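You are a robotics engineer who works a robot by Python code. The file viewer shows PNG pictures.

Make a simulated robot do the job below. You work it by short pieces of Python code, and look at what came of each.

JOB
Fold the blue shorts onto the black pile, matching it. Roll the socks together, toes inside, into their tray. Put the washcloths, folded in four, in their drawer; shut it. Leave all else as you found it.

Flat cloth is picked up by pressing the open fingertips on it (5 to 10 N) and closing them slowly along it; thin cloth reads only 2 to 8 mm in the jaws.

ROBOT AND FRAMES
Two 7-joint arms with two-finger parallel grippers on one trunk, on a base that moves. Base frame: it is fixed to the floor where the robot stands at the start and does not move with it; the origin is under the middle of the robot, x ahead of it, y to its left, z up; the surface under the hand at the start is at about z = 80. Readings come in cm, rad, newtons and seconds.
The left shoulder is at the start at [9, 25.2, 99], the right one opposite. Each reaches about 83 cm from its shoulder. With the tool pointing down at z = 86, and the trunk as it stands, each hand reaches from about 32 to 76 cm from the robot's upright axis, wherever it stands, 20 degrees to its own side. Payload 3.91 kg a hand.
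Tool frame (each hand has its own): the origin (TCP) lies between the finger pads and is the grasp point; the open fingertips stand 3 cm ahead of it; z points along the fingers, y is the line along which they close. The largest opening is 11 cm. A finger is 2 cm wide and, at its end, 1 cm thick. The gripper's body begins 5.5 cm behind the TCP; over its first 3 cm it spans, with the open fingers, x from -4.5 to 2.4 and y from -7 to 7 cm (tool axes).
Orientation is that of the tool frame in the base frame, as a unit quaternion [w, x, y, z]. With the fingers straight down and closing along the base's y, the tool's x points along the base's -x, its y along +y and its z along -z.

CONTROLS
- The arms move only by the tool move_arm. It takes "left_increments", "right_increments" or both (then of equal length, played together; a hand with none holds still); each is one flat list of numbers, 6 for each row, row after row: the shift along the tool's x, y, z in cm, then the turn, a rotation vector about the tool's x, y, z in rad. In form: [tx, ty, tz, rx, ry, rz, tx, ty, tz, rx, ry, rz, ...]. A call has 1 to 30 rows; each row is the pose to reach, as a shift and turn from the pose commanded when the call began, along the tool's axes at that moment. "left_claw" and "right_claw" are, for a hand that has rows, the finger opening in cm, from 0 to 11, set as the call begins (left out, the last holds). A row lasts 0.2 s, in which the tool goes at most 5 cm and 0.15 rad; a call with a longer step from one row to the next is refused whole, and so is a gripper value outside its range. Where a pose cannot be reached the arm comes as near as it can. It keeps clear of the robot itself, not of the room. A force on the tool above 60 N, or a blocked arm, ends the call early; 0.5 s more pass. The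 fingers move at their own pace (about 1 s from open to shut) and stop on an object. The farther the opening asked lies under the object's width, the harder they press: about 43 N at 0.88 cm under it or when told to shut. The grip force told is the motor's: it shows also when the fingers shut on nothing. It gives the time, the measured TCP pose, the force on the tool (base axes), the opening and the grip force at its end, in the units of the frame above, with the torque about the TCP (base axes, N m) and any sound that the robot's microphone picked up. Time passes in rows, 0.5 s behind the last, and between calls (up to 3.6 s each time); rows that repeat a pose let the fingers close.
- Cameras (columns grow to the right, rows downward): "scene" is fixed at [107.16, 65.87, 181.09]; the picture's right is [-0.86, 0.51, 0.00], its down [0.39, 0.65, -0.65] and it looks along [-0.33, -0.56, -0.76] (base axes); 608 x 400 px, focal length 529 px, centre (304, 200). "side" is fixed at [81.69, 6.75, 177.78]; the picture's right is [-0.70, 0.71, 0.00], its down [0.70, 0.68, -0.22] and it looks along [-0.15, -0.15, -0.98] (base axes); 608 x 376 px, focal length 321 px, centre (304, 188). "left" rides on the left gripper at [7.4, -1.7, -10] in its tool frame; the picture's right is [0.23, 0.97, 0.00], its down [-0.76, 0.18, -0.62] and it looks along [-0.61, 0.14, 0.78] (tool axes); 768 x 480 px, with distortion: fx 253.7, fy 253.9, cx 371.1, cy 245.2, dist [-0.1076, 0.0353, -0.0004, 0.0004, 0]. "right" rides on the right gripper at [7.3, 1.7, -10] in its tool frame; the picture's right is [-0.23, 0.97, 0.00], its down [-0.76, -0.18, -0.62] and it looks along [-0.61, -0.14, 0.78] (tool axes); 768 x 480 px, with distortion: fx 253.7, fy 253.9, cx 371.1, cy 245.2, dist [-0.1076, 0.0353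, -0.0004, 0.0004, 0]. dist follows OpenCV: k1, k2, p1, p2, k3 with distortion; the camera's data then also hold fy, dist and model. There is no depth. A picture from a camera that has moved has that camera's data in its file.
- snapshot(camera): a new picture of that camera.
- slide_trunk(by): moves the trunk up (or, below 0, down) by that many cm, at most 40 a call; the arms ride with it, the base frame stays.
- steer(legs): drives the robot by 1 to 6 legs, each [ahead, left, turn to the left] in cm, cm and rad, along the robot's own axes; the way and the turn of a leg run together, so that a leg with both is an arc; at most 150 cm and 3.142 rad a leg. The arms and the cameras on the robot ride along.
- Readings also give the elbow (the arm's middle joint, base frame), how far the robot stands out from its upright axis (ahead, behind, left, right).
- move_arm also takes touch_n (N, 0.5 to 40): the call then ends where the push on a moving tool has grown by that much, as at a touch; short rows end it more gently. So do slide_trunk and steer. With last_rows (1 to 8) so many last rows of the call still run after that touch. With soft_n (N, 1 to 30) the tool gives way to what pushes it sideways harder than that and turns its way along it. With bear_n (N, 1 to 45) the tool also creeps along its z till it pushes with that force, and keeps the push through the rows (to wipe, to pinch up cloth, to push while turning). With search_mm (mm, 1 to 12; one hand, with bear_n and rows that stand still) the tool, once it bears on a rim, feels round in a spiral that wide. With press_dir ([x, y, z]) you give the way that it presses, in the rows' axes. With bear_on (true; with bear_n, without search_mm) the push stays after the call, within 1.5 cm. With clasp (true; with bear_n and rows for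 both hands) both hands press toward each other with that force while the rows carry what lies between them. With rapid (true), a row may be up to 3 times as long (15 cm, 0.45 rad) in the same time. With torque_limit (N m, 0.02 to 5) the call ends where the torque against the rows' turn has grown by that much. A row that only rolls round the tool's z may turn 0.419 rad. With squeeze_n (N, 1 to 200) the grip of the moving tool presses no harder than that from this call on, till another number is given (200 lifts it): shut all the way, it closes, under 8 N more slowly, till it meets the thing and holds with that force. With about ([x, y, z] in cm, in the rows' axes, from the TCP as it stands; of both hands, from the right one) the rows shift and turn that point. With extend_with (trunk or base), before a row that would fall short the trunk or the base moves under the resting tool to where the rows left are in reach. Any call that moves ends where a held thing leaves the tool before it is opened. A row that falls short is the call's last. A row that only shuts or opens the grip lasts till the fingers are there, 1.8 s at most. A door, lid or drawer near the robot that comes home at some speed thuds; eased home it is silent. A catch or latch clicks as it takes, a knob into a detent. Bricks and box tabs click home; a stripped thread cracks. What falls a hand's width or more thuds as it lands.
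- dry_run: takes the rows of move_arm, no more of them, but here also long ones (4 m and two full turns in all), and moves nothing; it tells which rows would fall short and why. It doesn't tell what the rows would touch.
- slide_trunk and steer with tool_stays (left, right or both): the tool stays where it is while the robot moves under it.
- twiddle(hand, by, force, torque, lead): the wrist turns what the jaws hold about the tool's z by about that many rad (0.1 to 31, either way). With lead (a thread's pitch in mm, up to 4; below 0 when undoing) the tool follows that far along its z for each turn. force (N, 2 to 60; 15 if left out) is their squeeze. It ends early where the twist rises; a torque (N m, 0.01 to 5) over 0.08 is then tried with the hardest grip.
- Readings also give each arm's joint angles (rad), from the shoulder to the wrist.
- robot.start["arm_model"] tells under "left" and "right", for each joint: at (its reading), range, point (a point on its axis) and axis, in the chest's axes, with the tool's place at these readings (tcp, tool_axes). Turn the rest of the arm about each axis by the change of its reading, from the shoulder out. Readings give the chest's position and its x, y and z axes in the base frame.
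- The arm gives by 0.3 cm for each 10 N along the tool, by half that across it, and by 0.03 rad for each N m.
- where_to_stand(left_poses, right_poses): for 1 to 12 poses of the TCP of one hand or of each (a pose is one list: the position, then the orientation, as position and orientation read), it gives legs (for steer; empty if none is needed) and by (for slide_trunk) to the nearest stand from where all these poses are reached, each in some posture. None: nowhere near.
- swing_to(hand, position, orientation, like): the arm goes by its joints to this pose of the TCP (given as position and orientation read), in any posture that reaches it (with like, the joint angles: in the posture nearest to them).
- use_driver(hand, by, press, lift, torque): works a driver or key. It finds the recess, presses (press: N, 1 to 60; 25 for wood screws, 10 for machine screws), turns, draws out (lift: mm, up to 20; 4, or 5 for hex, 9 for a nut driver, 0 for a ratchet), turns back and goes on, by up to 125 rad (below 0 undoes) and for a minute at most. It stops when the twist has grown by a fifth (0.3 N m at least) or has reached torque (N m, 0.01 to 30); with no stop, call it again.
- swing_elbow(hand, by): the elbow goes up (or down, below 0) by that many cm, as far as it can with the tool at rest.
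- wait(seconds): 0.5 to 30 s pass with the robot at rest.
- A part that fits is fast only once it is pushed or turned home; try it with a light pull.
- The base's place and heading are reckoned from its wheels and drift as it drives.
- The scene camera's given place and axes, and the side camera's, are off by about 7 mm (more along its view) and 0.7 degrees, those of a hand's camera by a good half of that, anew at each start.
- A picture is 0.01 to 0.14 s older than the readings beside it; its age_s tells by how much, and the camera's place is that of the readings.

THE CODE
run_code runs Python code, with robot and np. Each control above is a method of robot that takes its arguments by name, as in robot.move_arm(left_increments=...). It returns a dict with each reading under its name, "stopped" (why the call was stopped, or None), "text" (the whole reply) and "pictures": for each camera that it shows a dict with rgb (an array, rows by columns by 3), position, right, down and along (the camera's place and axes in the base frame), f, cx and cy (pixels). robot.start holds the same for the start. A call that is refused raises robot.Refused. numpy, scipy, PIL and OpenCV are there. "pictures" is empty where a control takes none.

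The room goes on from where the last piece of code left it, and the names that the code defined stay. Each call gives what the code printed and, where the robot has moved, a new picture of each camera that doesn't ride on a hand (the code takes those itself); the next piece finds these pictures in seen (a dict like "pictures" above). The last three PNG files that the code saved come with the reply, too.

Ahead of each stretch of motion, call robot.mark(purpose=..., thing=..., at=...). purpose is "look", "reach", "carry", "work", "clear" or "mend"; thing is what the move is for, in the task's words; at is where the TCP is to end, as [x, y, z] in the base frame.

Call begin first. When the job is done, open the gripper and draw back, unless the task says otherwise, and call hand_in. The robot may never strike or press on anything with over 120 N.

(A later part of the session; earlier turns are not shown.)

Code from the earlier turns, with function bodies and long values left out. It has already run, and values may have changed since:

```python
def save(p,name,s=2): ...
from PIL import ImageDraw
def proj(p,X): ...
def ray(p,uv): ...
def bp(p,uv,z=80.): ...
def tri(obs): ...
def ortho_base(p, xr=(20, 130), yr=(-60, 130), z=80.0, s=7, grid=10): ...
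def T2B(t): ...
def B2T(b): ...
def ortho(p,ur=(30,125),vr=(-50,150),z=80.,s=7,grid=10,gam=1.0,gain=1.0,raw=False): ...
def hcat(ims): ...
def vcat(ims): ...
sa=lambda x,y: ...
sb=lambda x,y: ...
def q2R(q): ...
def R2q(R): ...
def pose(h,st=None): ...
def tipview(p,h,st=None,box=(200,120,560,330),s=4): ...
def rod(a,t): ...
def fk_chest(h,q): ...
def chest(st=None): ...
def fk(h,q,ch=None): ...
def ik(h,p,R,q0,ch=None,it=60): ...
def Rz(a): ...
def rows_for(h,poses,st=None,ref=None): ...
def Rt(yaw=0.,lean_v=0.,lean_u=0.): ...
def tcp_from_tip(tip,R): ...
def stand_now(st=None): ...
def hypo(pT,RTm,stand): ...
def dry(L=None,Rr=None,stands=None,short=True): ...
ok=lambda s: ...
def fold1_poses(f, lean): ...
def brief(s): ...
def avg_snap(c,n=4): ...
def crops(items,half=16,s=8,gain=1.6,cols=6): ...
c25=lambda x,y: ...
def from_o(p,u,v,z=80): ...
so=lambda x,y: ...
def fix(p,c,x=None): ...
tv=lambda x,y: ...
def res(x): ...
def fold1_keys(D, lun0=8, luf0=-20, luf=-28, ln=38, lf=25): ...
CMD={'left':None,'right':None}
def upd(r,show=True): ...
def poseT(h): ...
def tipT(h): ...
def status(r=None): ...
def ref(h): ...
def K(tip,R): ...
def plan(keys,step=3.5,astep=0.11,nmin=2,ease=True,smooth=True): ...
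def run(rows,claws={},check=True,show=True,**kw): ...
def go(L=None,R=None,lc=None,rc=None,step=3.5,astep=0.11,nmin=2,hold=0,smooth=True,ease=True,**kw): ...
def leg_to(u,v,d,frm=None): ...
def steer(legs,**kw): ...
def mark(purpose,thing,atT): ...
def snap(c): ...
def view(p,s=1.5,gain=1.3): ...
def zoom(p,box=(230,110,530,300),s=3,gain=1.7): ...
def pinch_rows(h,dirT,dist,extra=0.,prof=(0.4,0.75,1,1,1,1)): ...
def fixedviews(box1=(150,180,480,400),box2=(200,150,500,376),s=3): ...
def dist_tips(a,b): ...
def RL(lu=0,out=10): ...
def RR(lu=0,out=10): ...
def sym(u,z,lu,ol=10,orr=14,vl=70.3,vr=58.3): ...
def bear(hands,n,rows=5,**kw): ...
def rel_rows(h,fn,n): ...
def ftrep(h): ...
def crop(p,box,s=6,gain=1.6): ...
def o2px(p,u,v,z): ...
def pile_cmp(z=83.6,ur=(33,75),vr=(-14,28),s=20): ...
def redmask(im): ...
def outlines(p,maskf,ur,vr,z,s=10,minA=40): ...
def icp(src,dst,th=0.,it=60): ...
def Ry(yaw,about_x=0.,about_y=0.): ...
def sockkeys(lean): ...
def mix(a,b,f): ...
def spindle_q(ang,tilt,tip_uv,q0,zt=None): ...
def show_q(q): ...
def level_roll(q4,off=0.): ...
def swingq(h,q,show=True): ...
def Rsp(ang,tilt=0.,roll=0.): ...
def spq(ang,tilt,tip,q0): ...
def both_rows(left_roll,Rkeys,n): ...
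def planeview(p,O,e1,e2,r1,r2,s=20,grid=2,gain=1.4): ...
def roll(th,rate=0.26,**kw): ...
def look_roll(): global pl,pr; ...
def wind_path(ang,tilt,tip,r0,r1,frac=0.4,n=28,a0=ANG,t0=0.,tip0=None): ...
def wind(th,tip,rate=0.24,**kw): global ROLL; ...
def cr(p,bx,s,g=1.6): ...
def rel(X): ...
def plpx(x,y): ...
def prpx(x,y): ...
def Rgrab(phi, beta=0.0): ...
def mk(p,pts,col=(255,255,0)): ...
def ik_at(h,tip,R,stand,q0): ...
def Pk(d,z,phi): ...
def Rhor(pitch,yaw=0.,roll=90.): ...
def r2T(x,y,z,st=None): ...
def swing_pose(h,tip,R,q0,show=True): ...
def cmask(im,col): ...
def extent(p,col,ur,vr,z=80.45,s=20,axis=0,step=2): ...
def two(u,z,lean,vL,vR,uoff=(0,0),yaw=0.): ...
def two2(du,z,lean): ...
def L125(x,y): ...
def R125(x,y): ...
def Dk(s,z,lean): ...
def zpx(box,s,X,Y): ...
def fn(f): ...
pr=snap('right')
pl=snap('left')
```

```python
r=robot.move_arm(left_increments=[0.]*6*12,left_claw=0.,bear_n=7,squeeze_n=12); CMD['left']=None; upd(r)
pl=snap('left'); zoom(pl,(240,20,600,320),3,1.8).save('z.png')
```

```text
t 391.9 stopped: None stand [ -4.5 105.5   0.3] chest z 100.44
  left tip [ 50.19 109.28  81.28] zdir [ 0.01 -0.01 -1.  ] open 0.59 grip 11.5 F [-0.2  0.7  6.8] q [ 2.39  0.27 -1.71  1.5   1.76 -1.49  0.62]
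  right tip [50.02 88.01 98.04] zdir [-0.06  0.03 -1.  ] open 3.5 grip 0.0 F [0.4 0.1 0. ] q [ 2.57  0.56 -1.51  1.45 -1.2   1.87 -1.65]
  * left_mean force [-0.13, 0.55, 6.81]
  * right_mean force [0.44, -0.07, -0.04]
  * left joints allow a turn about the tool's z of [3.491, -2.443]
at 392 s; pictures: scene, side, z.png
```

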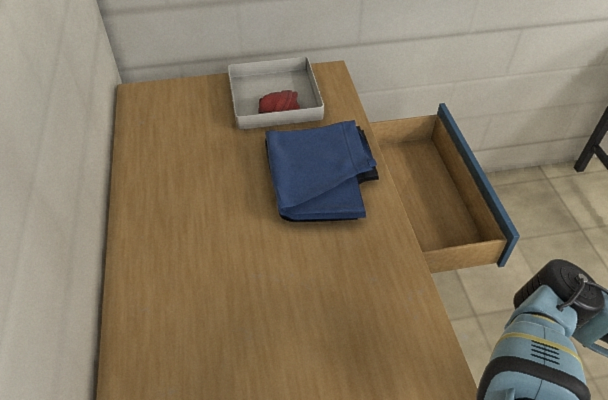

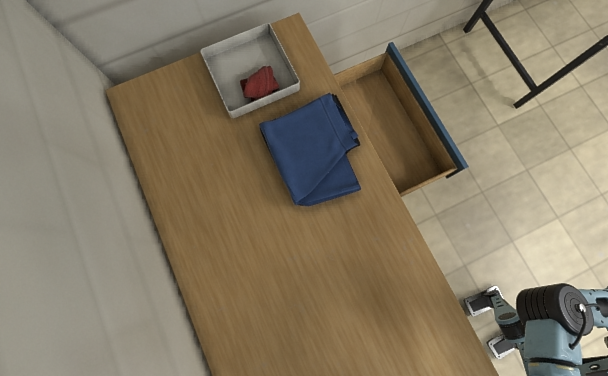

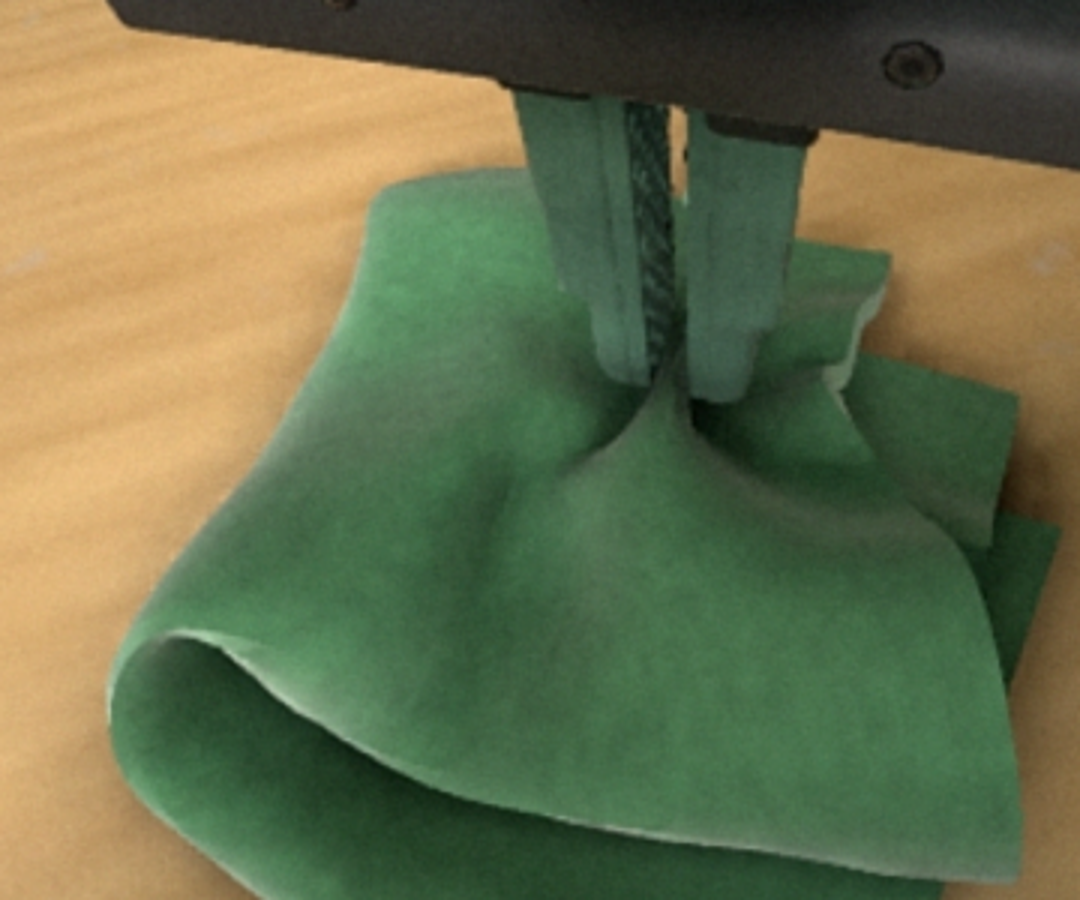

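```python
mark('mend','green washcloth',(49,117,93))
r=go(L=[K((50.2,110.3,84.5),Ry(-28,4,0)),K((49.8,113.5,88.5),Ry(-18,14,0)),K((49.3,117.0,90.5),Ry(-10,22,0))],
     R=[K((49.5,90,96),Ry(-30,0,-3)),K((48.5,95,92),Ry(-28,-3,-1)),K((47.8,100.5,87.5),Ry(-25,-6,0))],step=2.0)
pl=snap('left'); pr=snap('right'); view(pl,1.5,1.6).save('l.png'); view(pr,1.5,1.6).save('r.png'); ortho(pr,(36,62),(96,124),80.6,32,2,gain=1.7).save('o.png')
```

```text
t 394.6 stopped: None stand [ -4.6 105.5   0.3] chest z 100.42
  left tip [ 49.24 117.    90.14] zdir [-0.06 -0.37 -0.93] open 0.49 grip 7.1 F [-0.2 -0.3 -0.3] q [ 2.41  0.65 -1.53  1.63  2.01 -1.45  0.82]
  right tip [ 47.84 100.53  87.51] zdir [ 0.05  0.09 -0.99] open 3.5 grip 0.0 F [ 0.5  0.7 -0.3] q [ 2.42  0.41 -1.55  1.68 -1.38  1.55 -1.42]
  * left joints allow a turn about the tool's z of [3.84, -2.443]
  * right joints allow a turn about the tool's z of [4.712, -1.571]
at 395 s; pictures: scene, side, l.png, r.png, o.png
```

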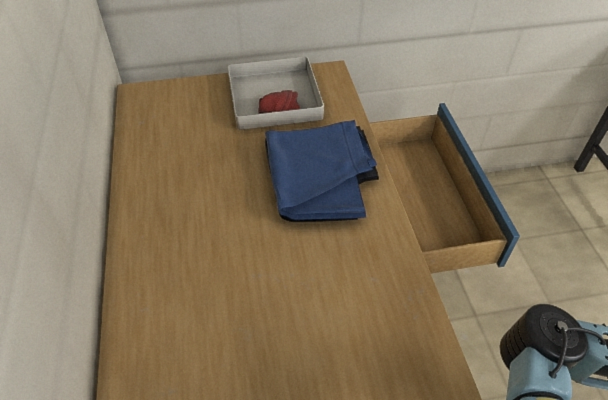

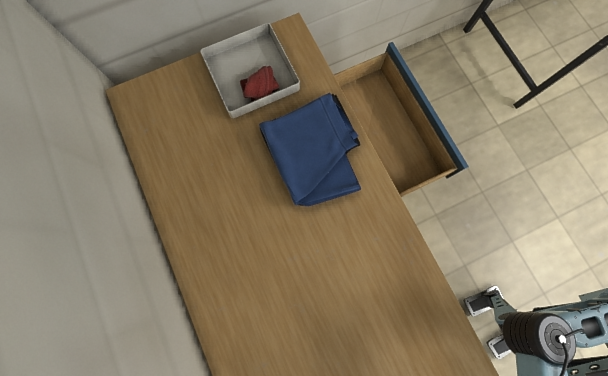

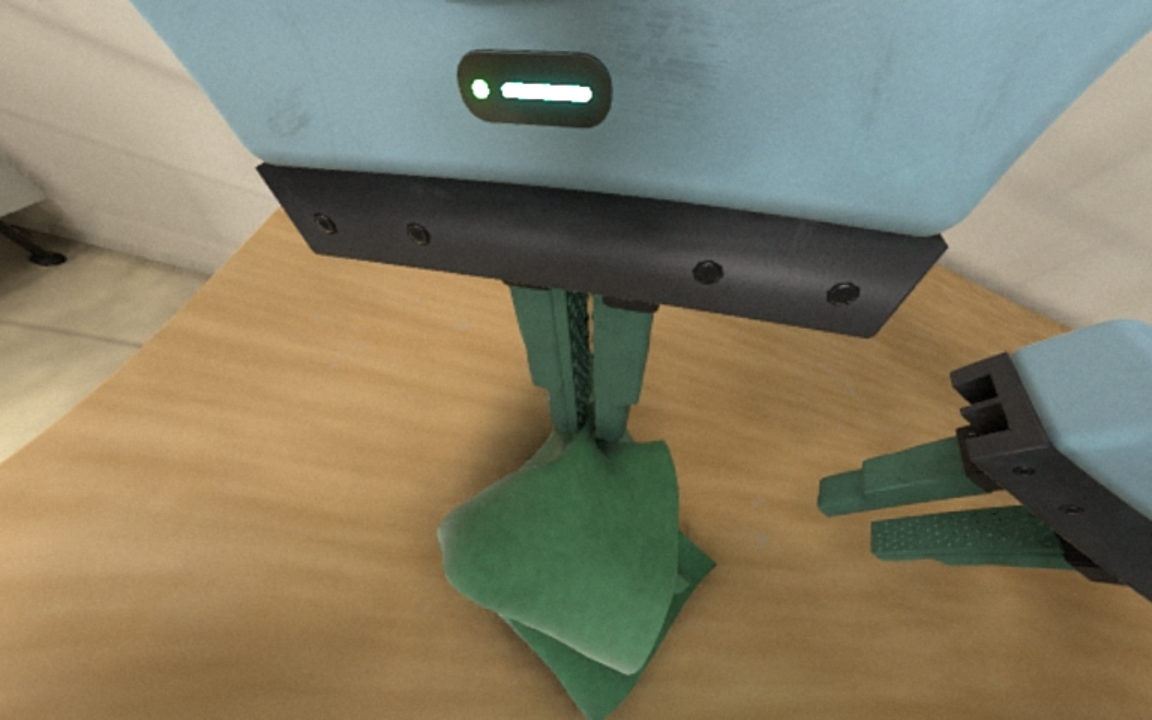

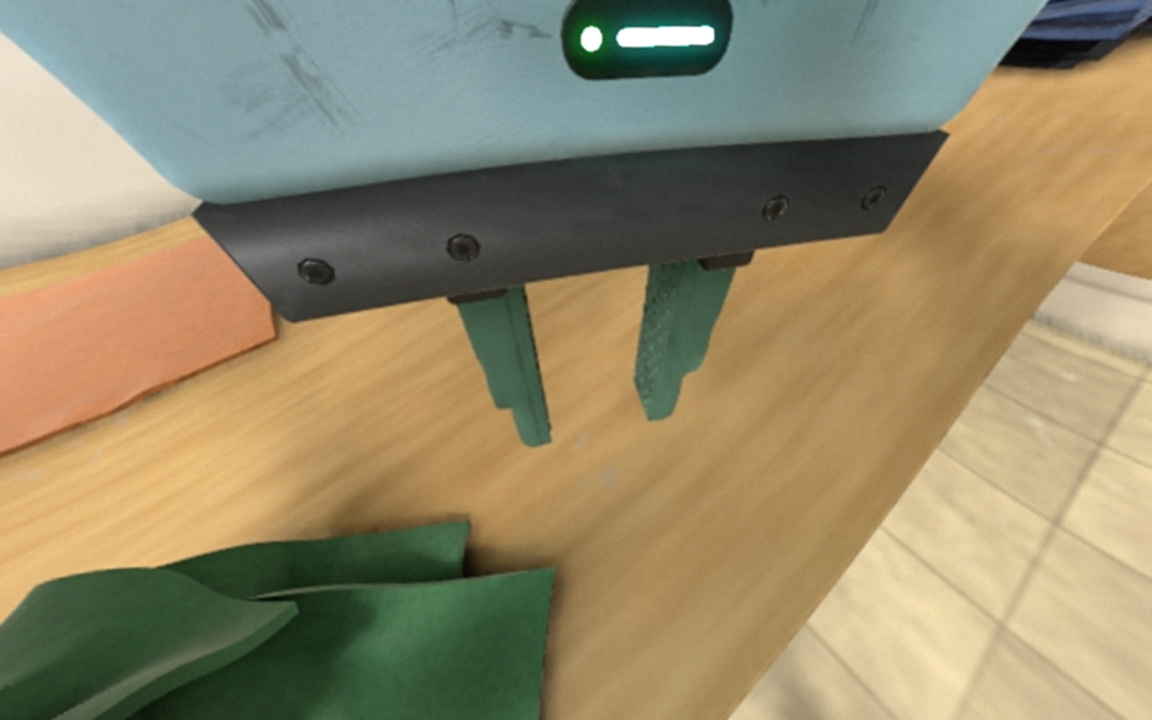

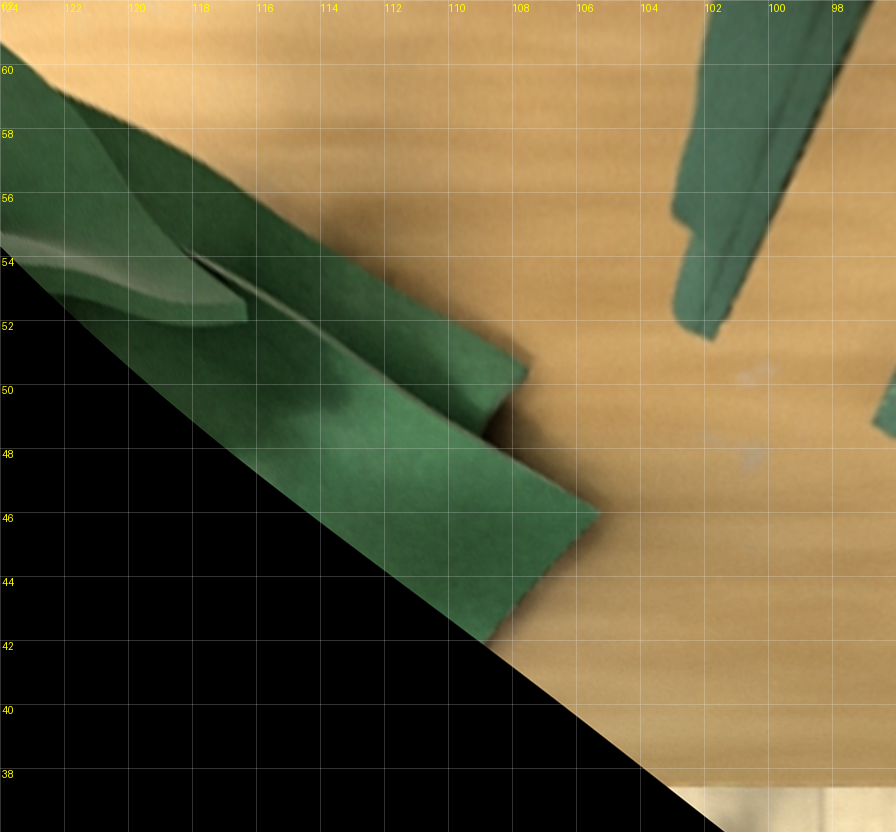

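```python
mark('mend','green washcloth',(57,123,88))
r=go(L=[K((53.0,119.8,89.6),Ry(-20,22,0)),K((57.0,123.2,85.5),Ry(-28,22,0))],
     R=[K((48.5,102,88.5),Ry(-27,-3,0)),K((49.0,104.0,89),Ry(-29,0,0))],step=2.0)
pl=snap('left'); pr=snap('right'); view(pl,1.5,1.6).save('l.png'); view(pr,1.5,1.6).save('r.png'); ortho(pl,(36,68),(98,132),80.6,28,2,gain=1.7).save('o.png')
```

```text
t 396.9 stopped: None stand [ -4.6 105.5   0.3] chest z 100.39
  left tip [ 57.   123.19  85.52] zdir [-0.17 -0.33 -0.93] open 0.42 grip 13.5 F [-0.3 -0.1  0.2] q [ 2.31  0.53 -1.54  1.13  2.   -1.63  0.14]
  right tip [ 49.04 103.97  89.03] zdir [ 0. -0. -1.] open 3.5 grip 0.0 F [ 0.3 -0.1 -0.1] q [ 2.46  0.22 -1.57  1.45 -1.33  1.66 -1.39]
  * left joints allow a turn about the tool's z of [3.142, -2.967]
  * right joints allow a turn about the tool's z of [4.712, -1.571]
at 397 s; pictures: scene, side, l.png, r.png, o.png
```

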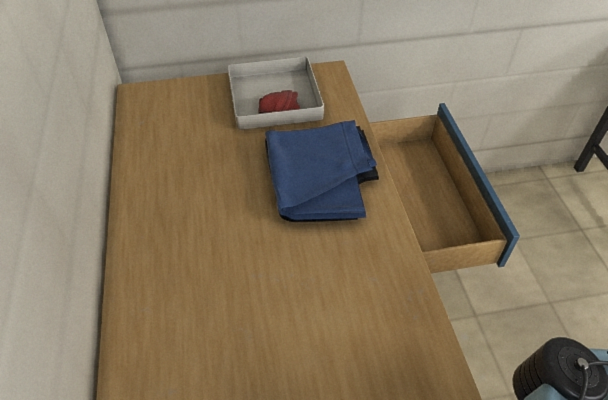

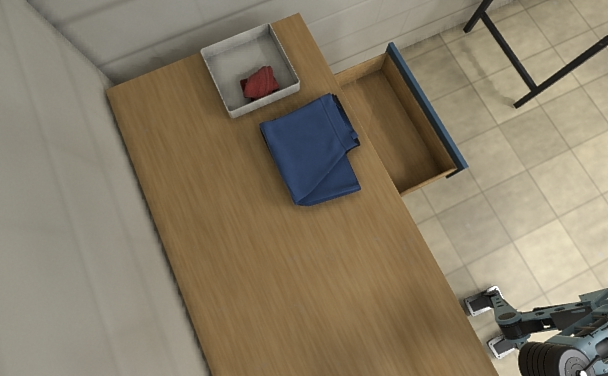

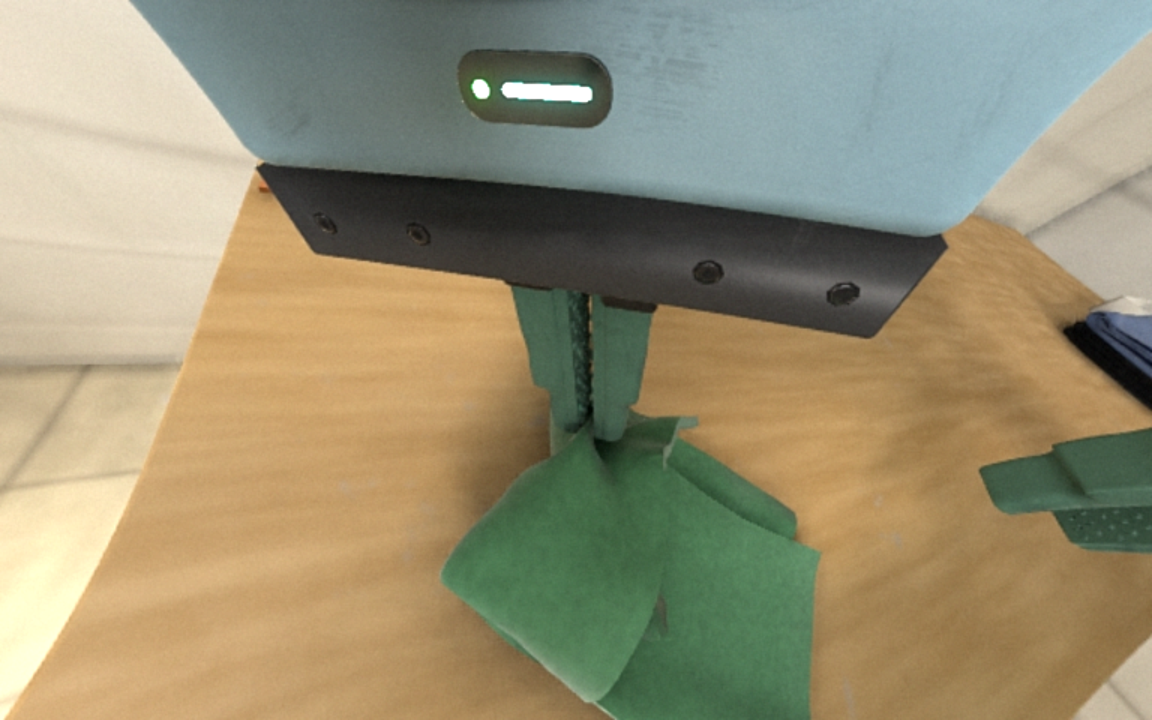

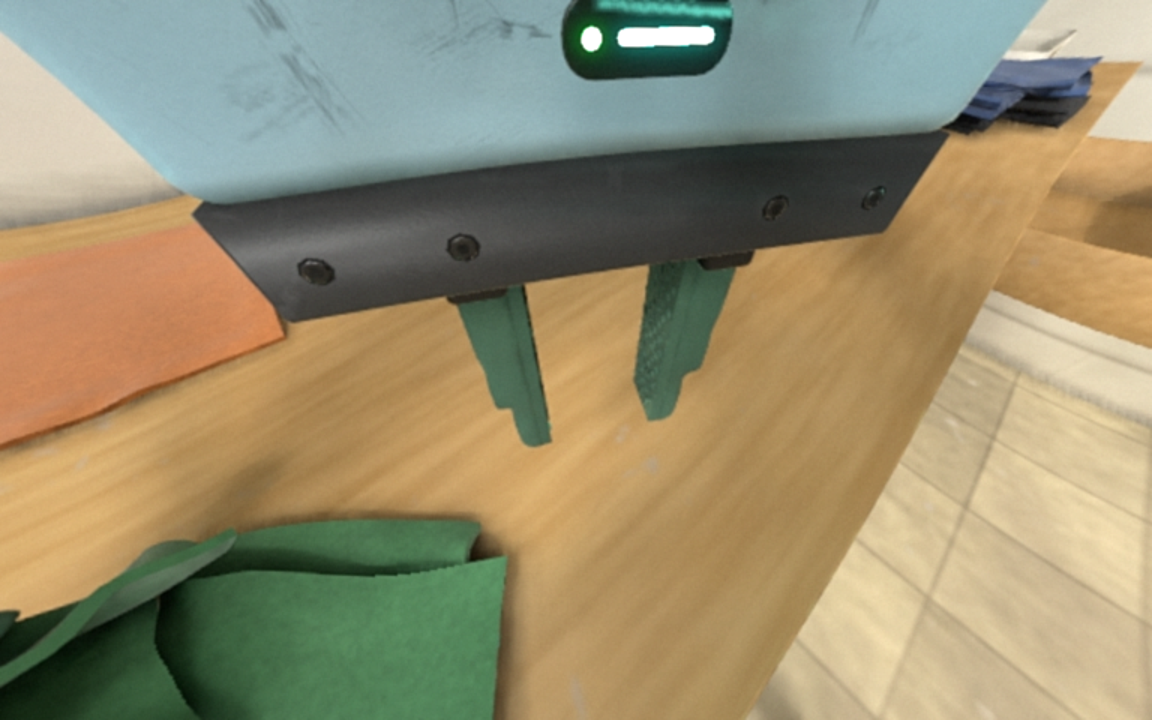

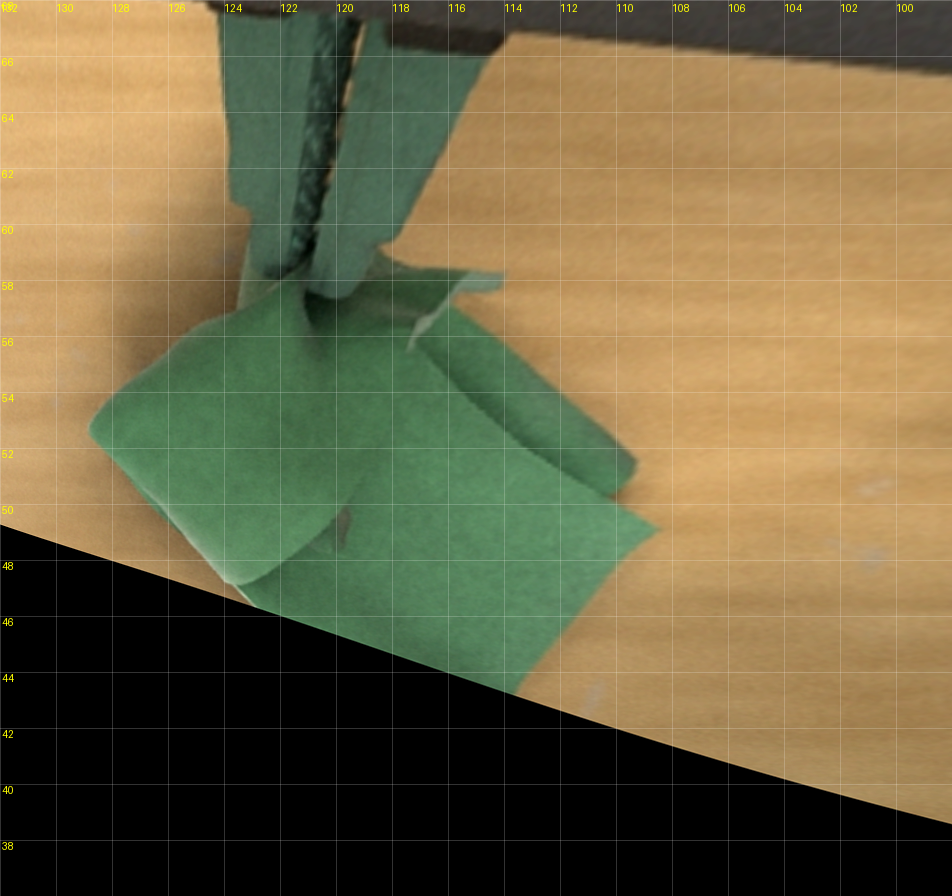

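```python
pr=fix(avg_snap('right'),'right'); pl=fix(avg_snap('left'),'left')
zoom(pr,(400,0,700,160),4,1.8).save('r.png'); zoom(pl,(190,30,430,240),4,1.8).save('l.png')
ortho(pr,(42,64),(102,124),80.4,40,2,gain=1.7).save('o.png')
```

```text
at 397 s; pictures: r.png, l.png, o.png
```

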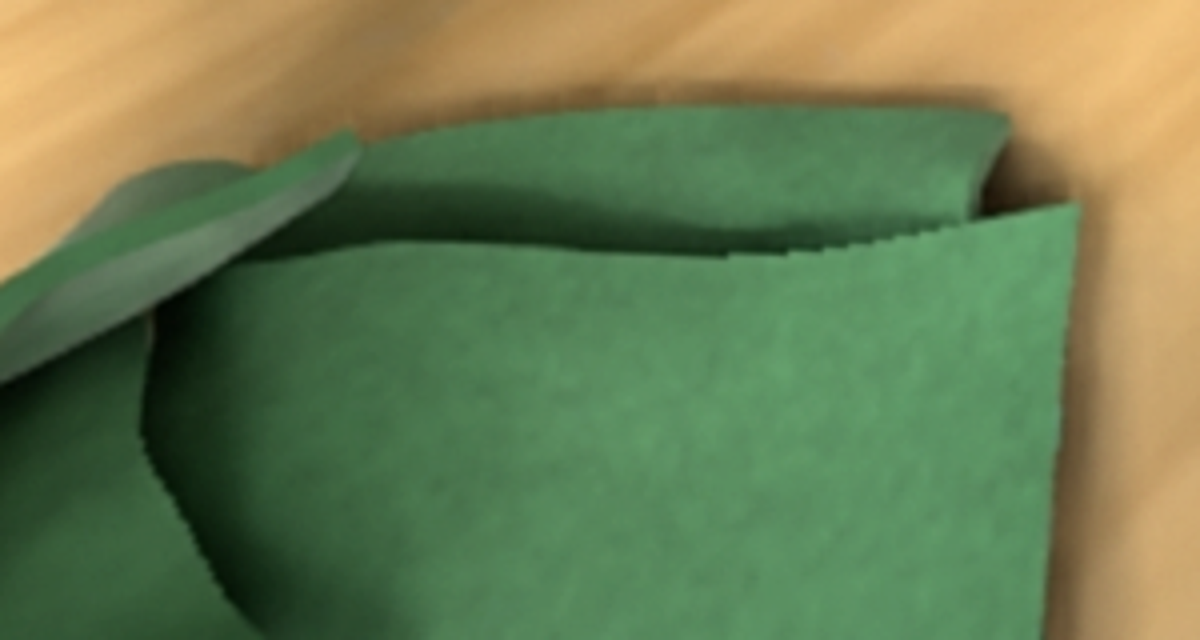

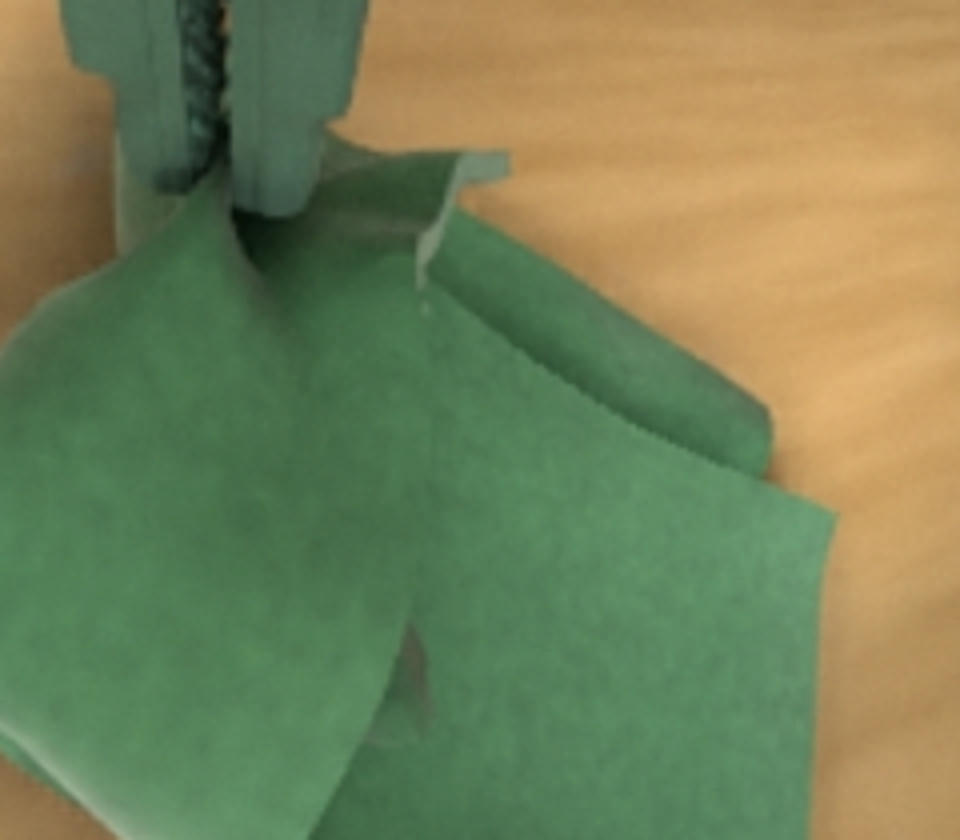

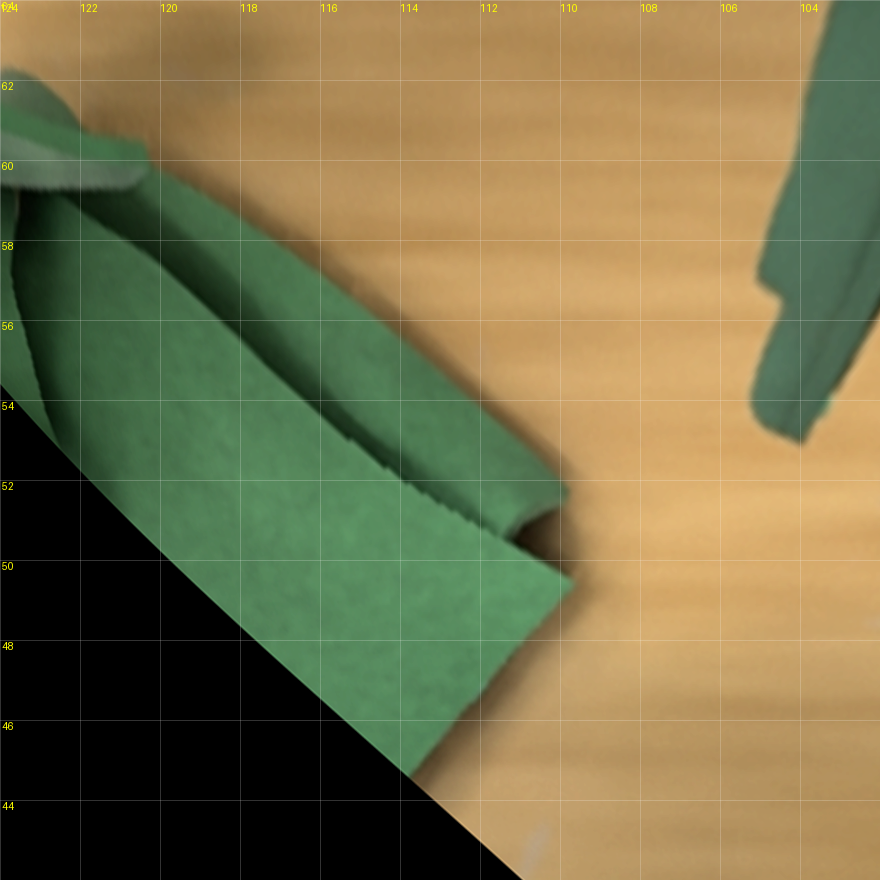

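```python
e=np.array([0.67,0.74]); nn=np.array([-0.74,0.67]); c4=np.array([51.7,109.8])+3.1*e+0.7*nn
mark('mend','green washcloth',(*c4,83.5))
r=go(L=[K((57,123.2,85.5),Ry(-28,31,0)),K((57,123.2,85.5),Ry(-28,38,0)),K((57,123.2,85.5),Ry(-28,38,0))],
     R=[K((51.5,108.8,86.5),Ry(-37,0,0)),K((*c4,83.3),Ry(-42,0,0)),K((*c4,81.9),Ry(-42,0,0))],step=2.0)
pr=snap('right'); zoom(pr,(240,20,600,320),3,1.8).save('r.png')
pl=snap('left'); zoom(pl,(150,30,430,260),4,1.8).save('l.png')
tp,Rr_=tipT('right'),poseT('right')[1]
o=ortho(pr,(44,62),(104,122),80.7,45,2,gain=1.7); D=ImageDraw.Draw(o)
for sg in (1,-1):
    q=[tp+Rr_[:,1]*sg*a+Rr_[:,0]*b for a,b in ((1.75,-1),(1.75,1),(2.75,1),(2.75,-1),(1.75,-1))]
    D.line([((122-x[1])*45,(62-x[0])*45) for x in q],fill=(255,0,0))
o.save('o.png')
```

```text
t 399.3 stopped: None stand [ -4.5 105.5   0.3] chest z 100.39
  left tip [ 56.97 123.22  85.5 ] zdir [-0.29 -0.54 -0.79] open 0.39 grip 11.8 F [-0.2 -0.1  0. ] q [ 2.21  0.52 -1.44  0.95  2.17 -1.7   0.02]
  right tip [ 53.29 112.64  81.93] zdir [-0.  0. -1.] open 3.5 grip 0.1 F [ 0.1 -0.1  0. ] q [ 2.34 -0.09 -1.64  1.02 -1.41  1.57 -1.3 ]
  * left joints allow a turn about the tool's z of [2.967, -3.142]
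  * right joints allow a turn about the tool's z of [4.363, -1.571]
at 399 s; pictures: scene, side, r.png, l.png, o.png
```

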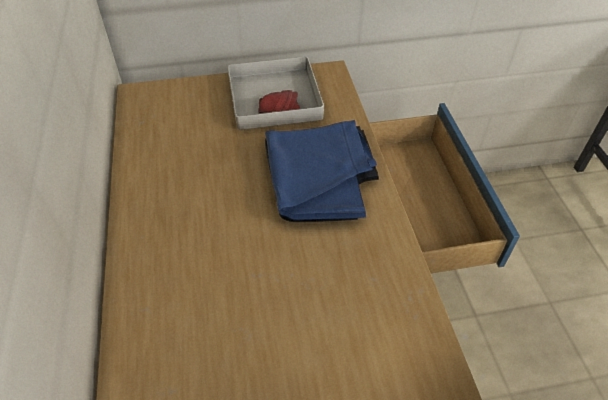

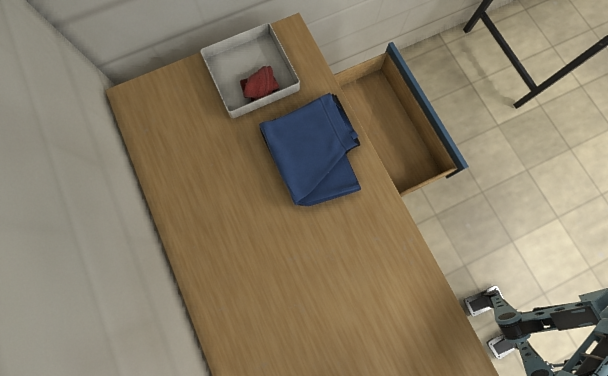

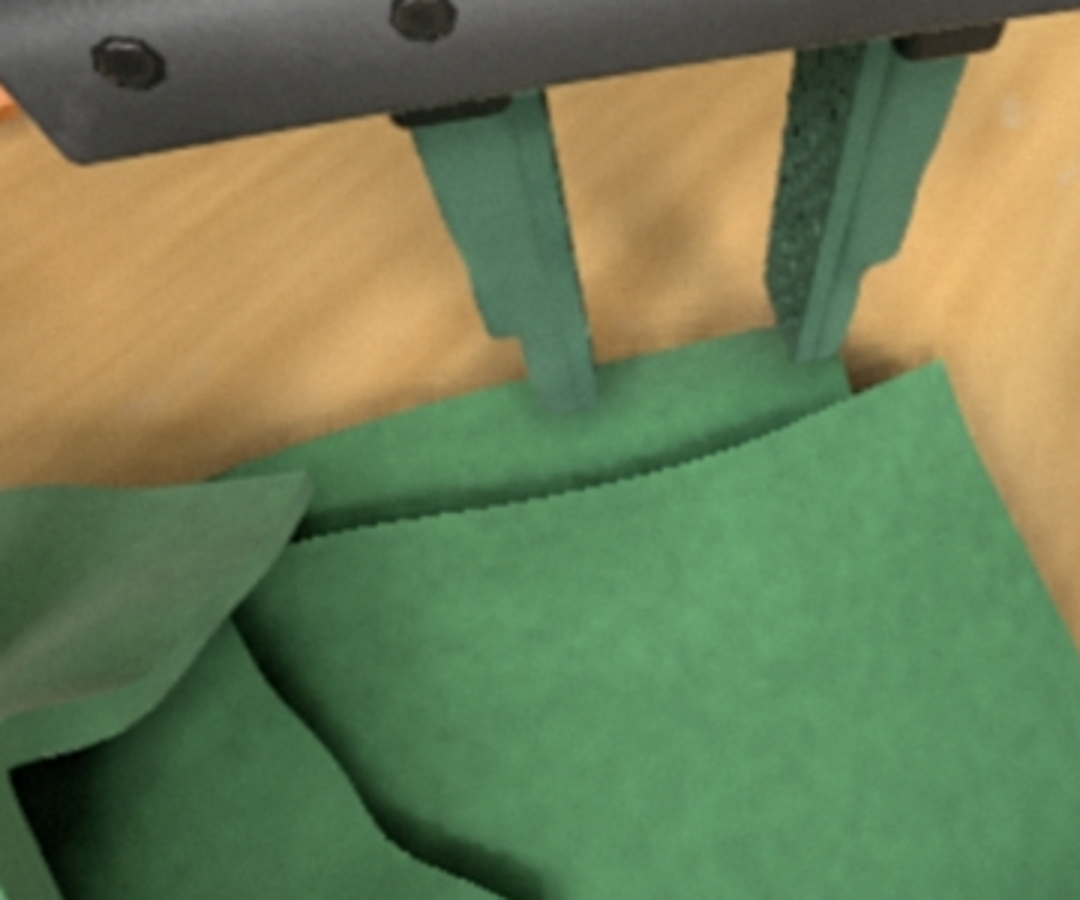

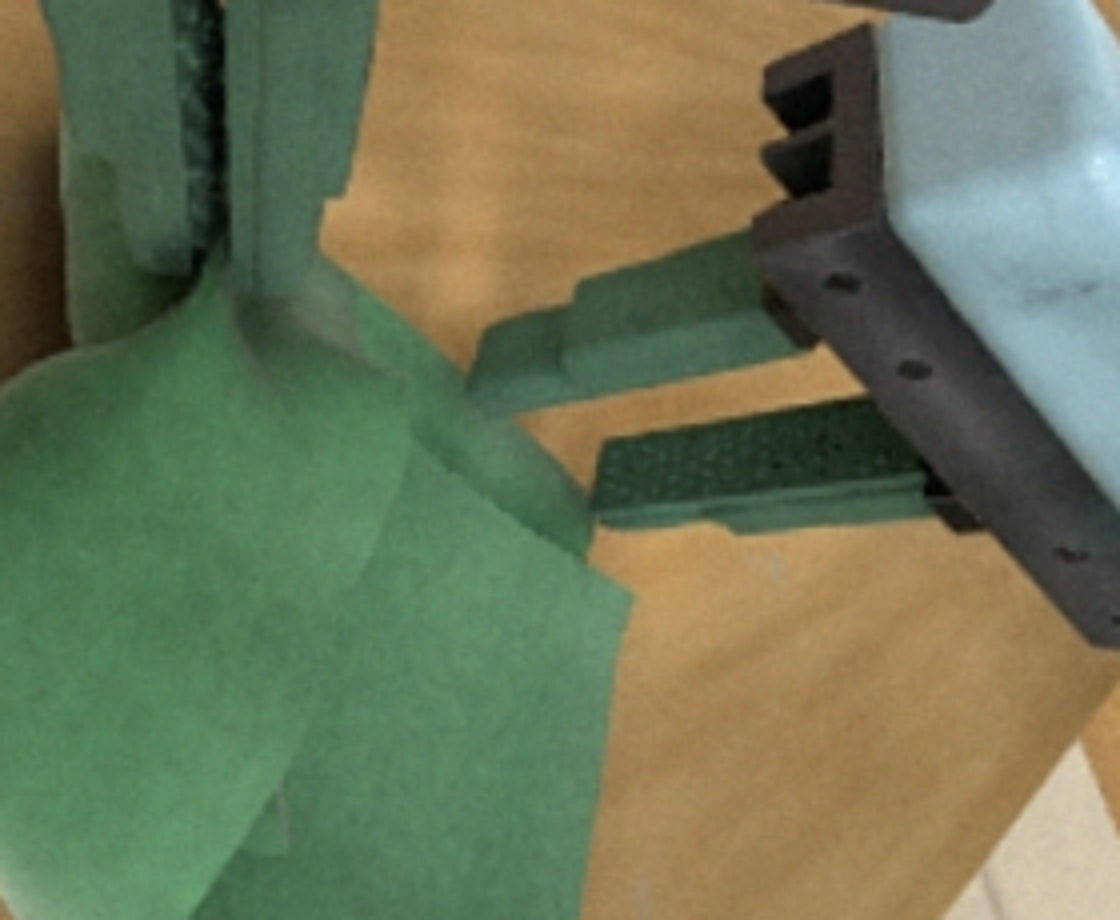

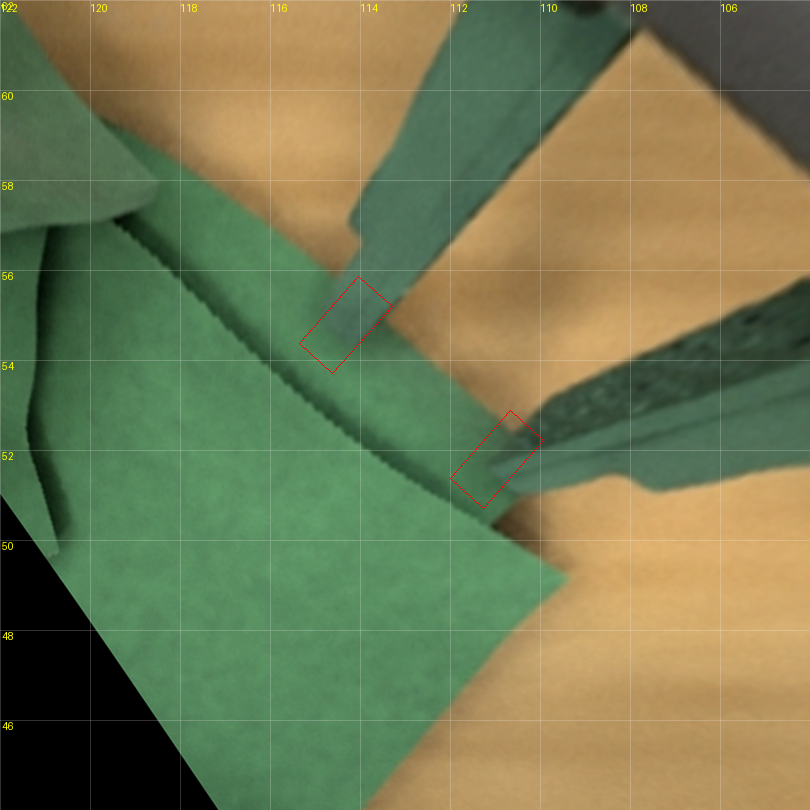

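```python
c4b=c4+0.25*e+0.05*nn
r=go(R=[K((*c4b,80.75),Ry(-42,0,0))],step=0.6,show=False)
r=bear(['right'],7,6); ftrep('right')
r=robot.move_arm(right_increments=[0.]*6*12,right_claw=0.,bear_n=7,squeeze_n=12); CMD['right']=None; upd(r)
pr=snap('right'); zoom(pr,(240,20,600,320),3,1.8).save('r.png')
pl=snap('left'); zoom(pl,(150,30,430,260),4,1.8).save('l.png')
```

```text
t 401.6 stopped: None stand [ -4.5 105.5   0.3] chest z 100.39
  left tip [ 56.95 123.22  85.51] zdir [-0.29 -0.54 -0.79] open 0.39 grip 11.6 F [-0.2  0.   0. ] q [ 2.21  0.52 -1.44  0.95  2.16 -1.7   0.02]
  right tip [ 53.41 112.83  80.47] zdir [ 0.    0.01 -1.  ] open 3.5 grip 0.1 F [ 0.2 -0.3  7.1] q [ 2.31 -0.09 -1.65  1.01 -1.43  1.55 -1.3 ]
  * left_mean force [-0.17, 0.02, -0.01]
  * right_mean force [0.31, -0.35, 5.16]
  * right joints allow a turn about the tool's z of [4.363, -1.571]
right tool F [-0.4 -0.1 -7.1] tool M [0.026 0.014 0.   ] y of contact (cm) -0.35
t 406.4 stopped: None stand [ -4.5 105.5   0.3] chest z 100.39
  left tip [ 56.94 123.22  85.53] zdir [-0.29 -0.54 -0.79] open 0.39 grip 11.4 F [-0.2 -0.1  0. ] q [ 2.21  0.52 -1.44  0.95  2.16 -1.7   0.02]
  right tip [ 53.39 112.82  80.5 ] zdir [ 0.  0. -1.] open 0.44 grip 14.9 F [ 0.4 -0.4  6.9] q [ 2.31 -0.09 -1.65  1.01 -1.43  1.55 -1.3 ]
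  * left_mean force [-0.17, 0.0, -0.01]
  * right_mean force [-0.11, -0.41, 6.92]
  * right joints allow a turn about the tool's z of [4.363, -1.571]
at 406 s; pictures: scene, side, r.png, l.png
```

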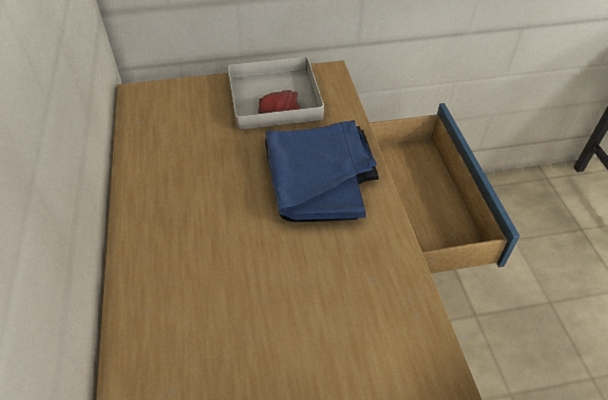

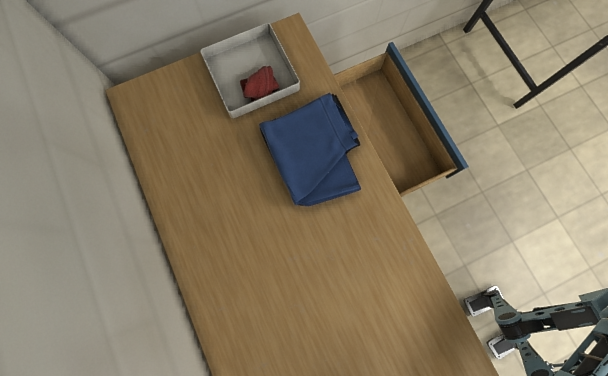

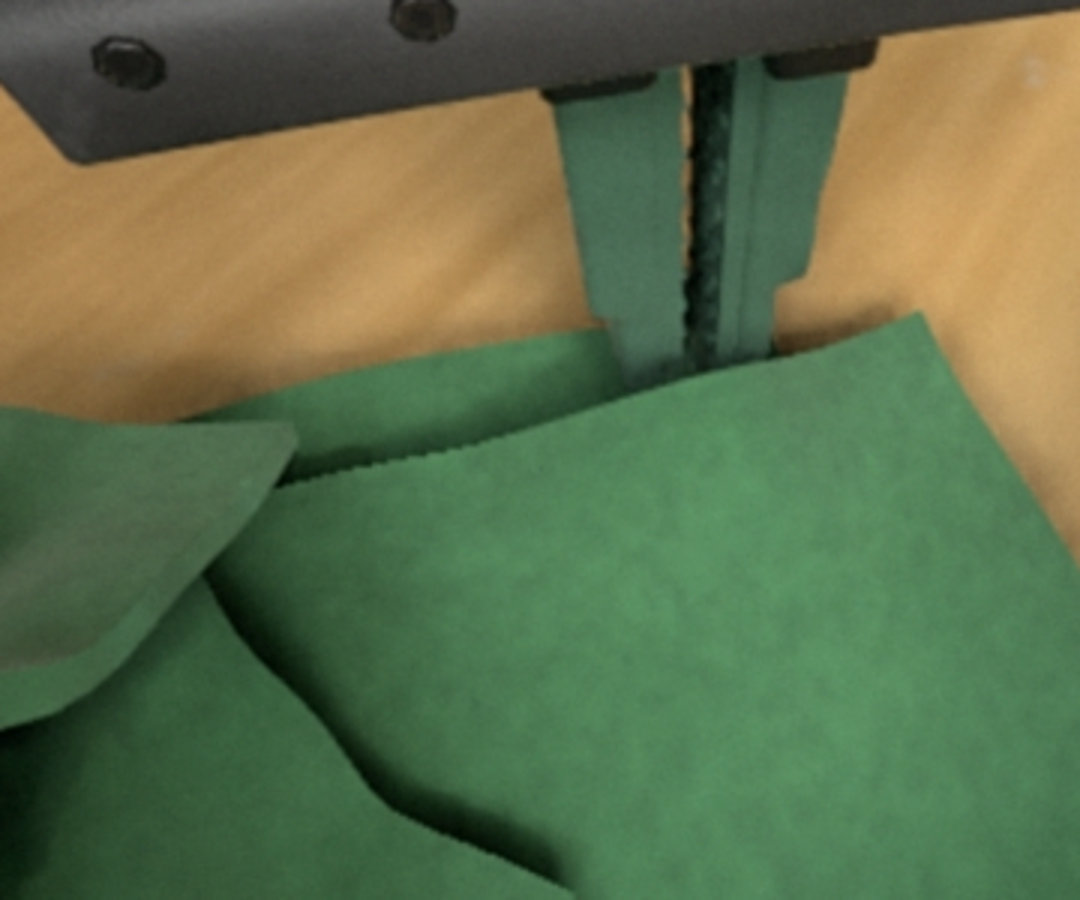

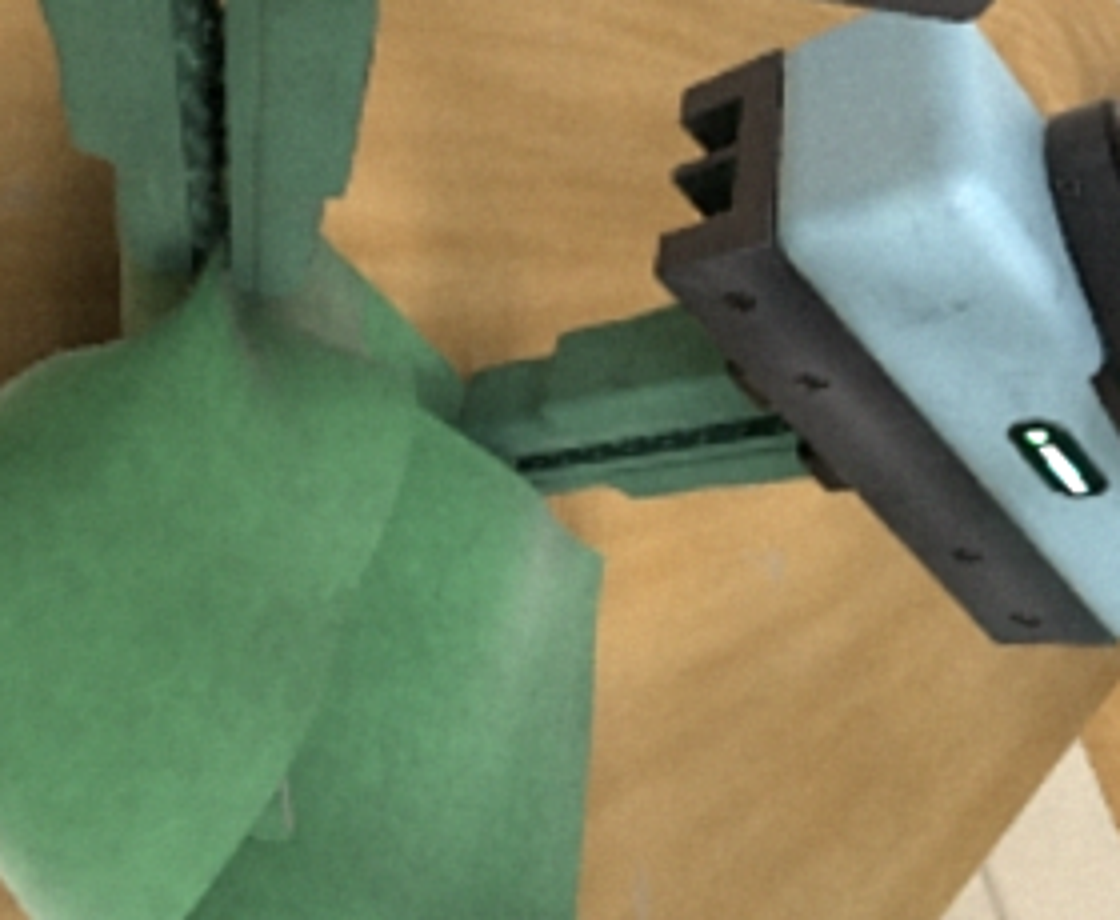

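```python
mark('mend','green washcloth',(45,113,106))
Lk=[K((57.5,123.4,89),Ry(-27,36,0)),K((54,120.5,96),Ry(-18,30,6)),K((48.5,116,101.5),Ry(-6,24,12)),K((45.5,113.3,103.5),Ry(0,22,15))]
Rk=[K((52.8,111.0,85.5),Ry(-38,-8,0)),K((50.5,106.3,96),Ry(-24,-14,6)),K((47.5,101.2,103.5),Ry(-8,-18,12)),K((45.5,98.0,106.3),Ry(0,-20,15))]
print(brief(dry(Lk,Rk)))
r=go(L=Lk,R=Rk,step=2.5)
pl=snap('left'); pr=snap('right'); view(pl,1.3,1.6).save('l.png'); view(pr,1.3,1.6).save('r.png')
```

```text
ok
t 409.9 stopped: None stand [ -4.6 105.5   0.3] chest z 100.39
  left tip [ 45.49 113.23 103.51] zdir [ 0.26 -0.36 -0.9 ] open 0.39 grip 12.0 F [-0.1 -0.3 -0.4] q [ 2.68  0.63 -1.42  1.82  1.92 -1.44  1.32]
  right tip [ 45.45  98.1  105.97] zdir [ 0.26  0.32 -0.91] open 0.42 grip 14.3 F [ 0.9  1.6 -0.5] q [ 2.61  0.57 -1.26  1.75 -1.27  1.61 -1.78]
  * left joints allow a turn about the tool's z of [4.363, -1.745]
  * right joints allow a turn about the tool's z of [4.887, -1.222]
at 410 s; pictures: scene, side, l.png, r.png
```

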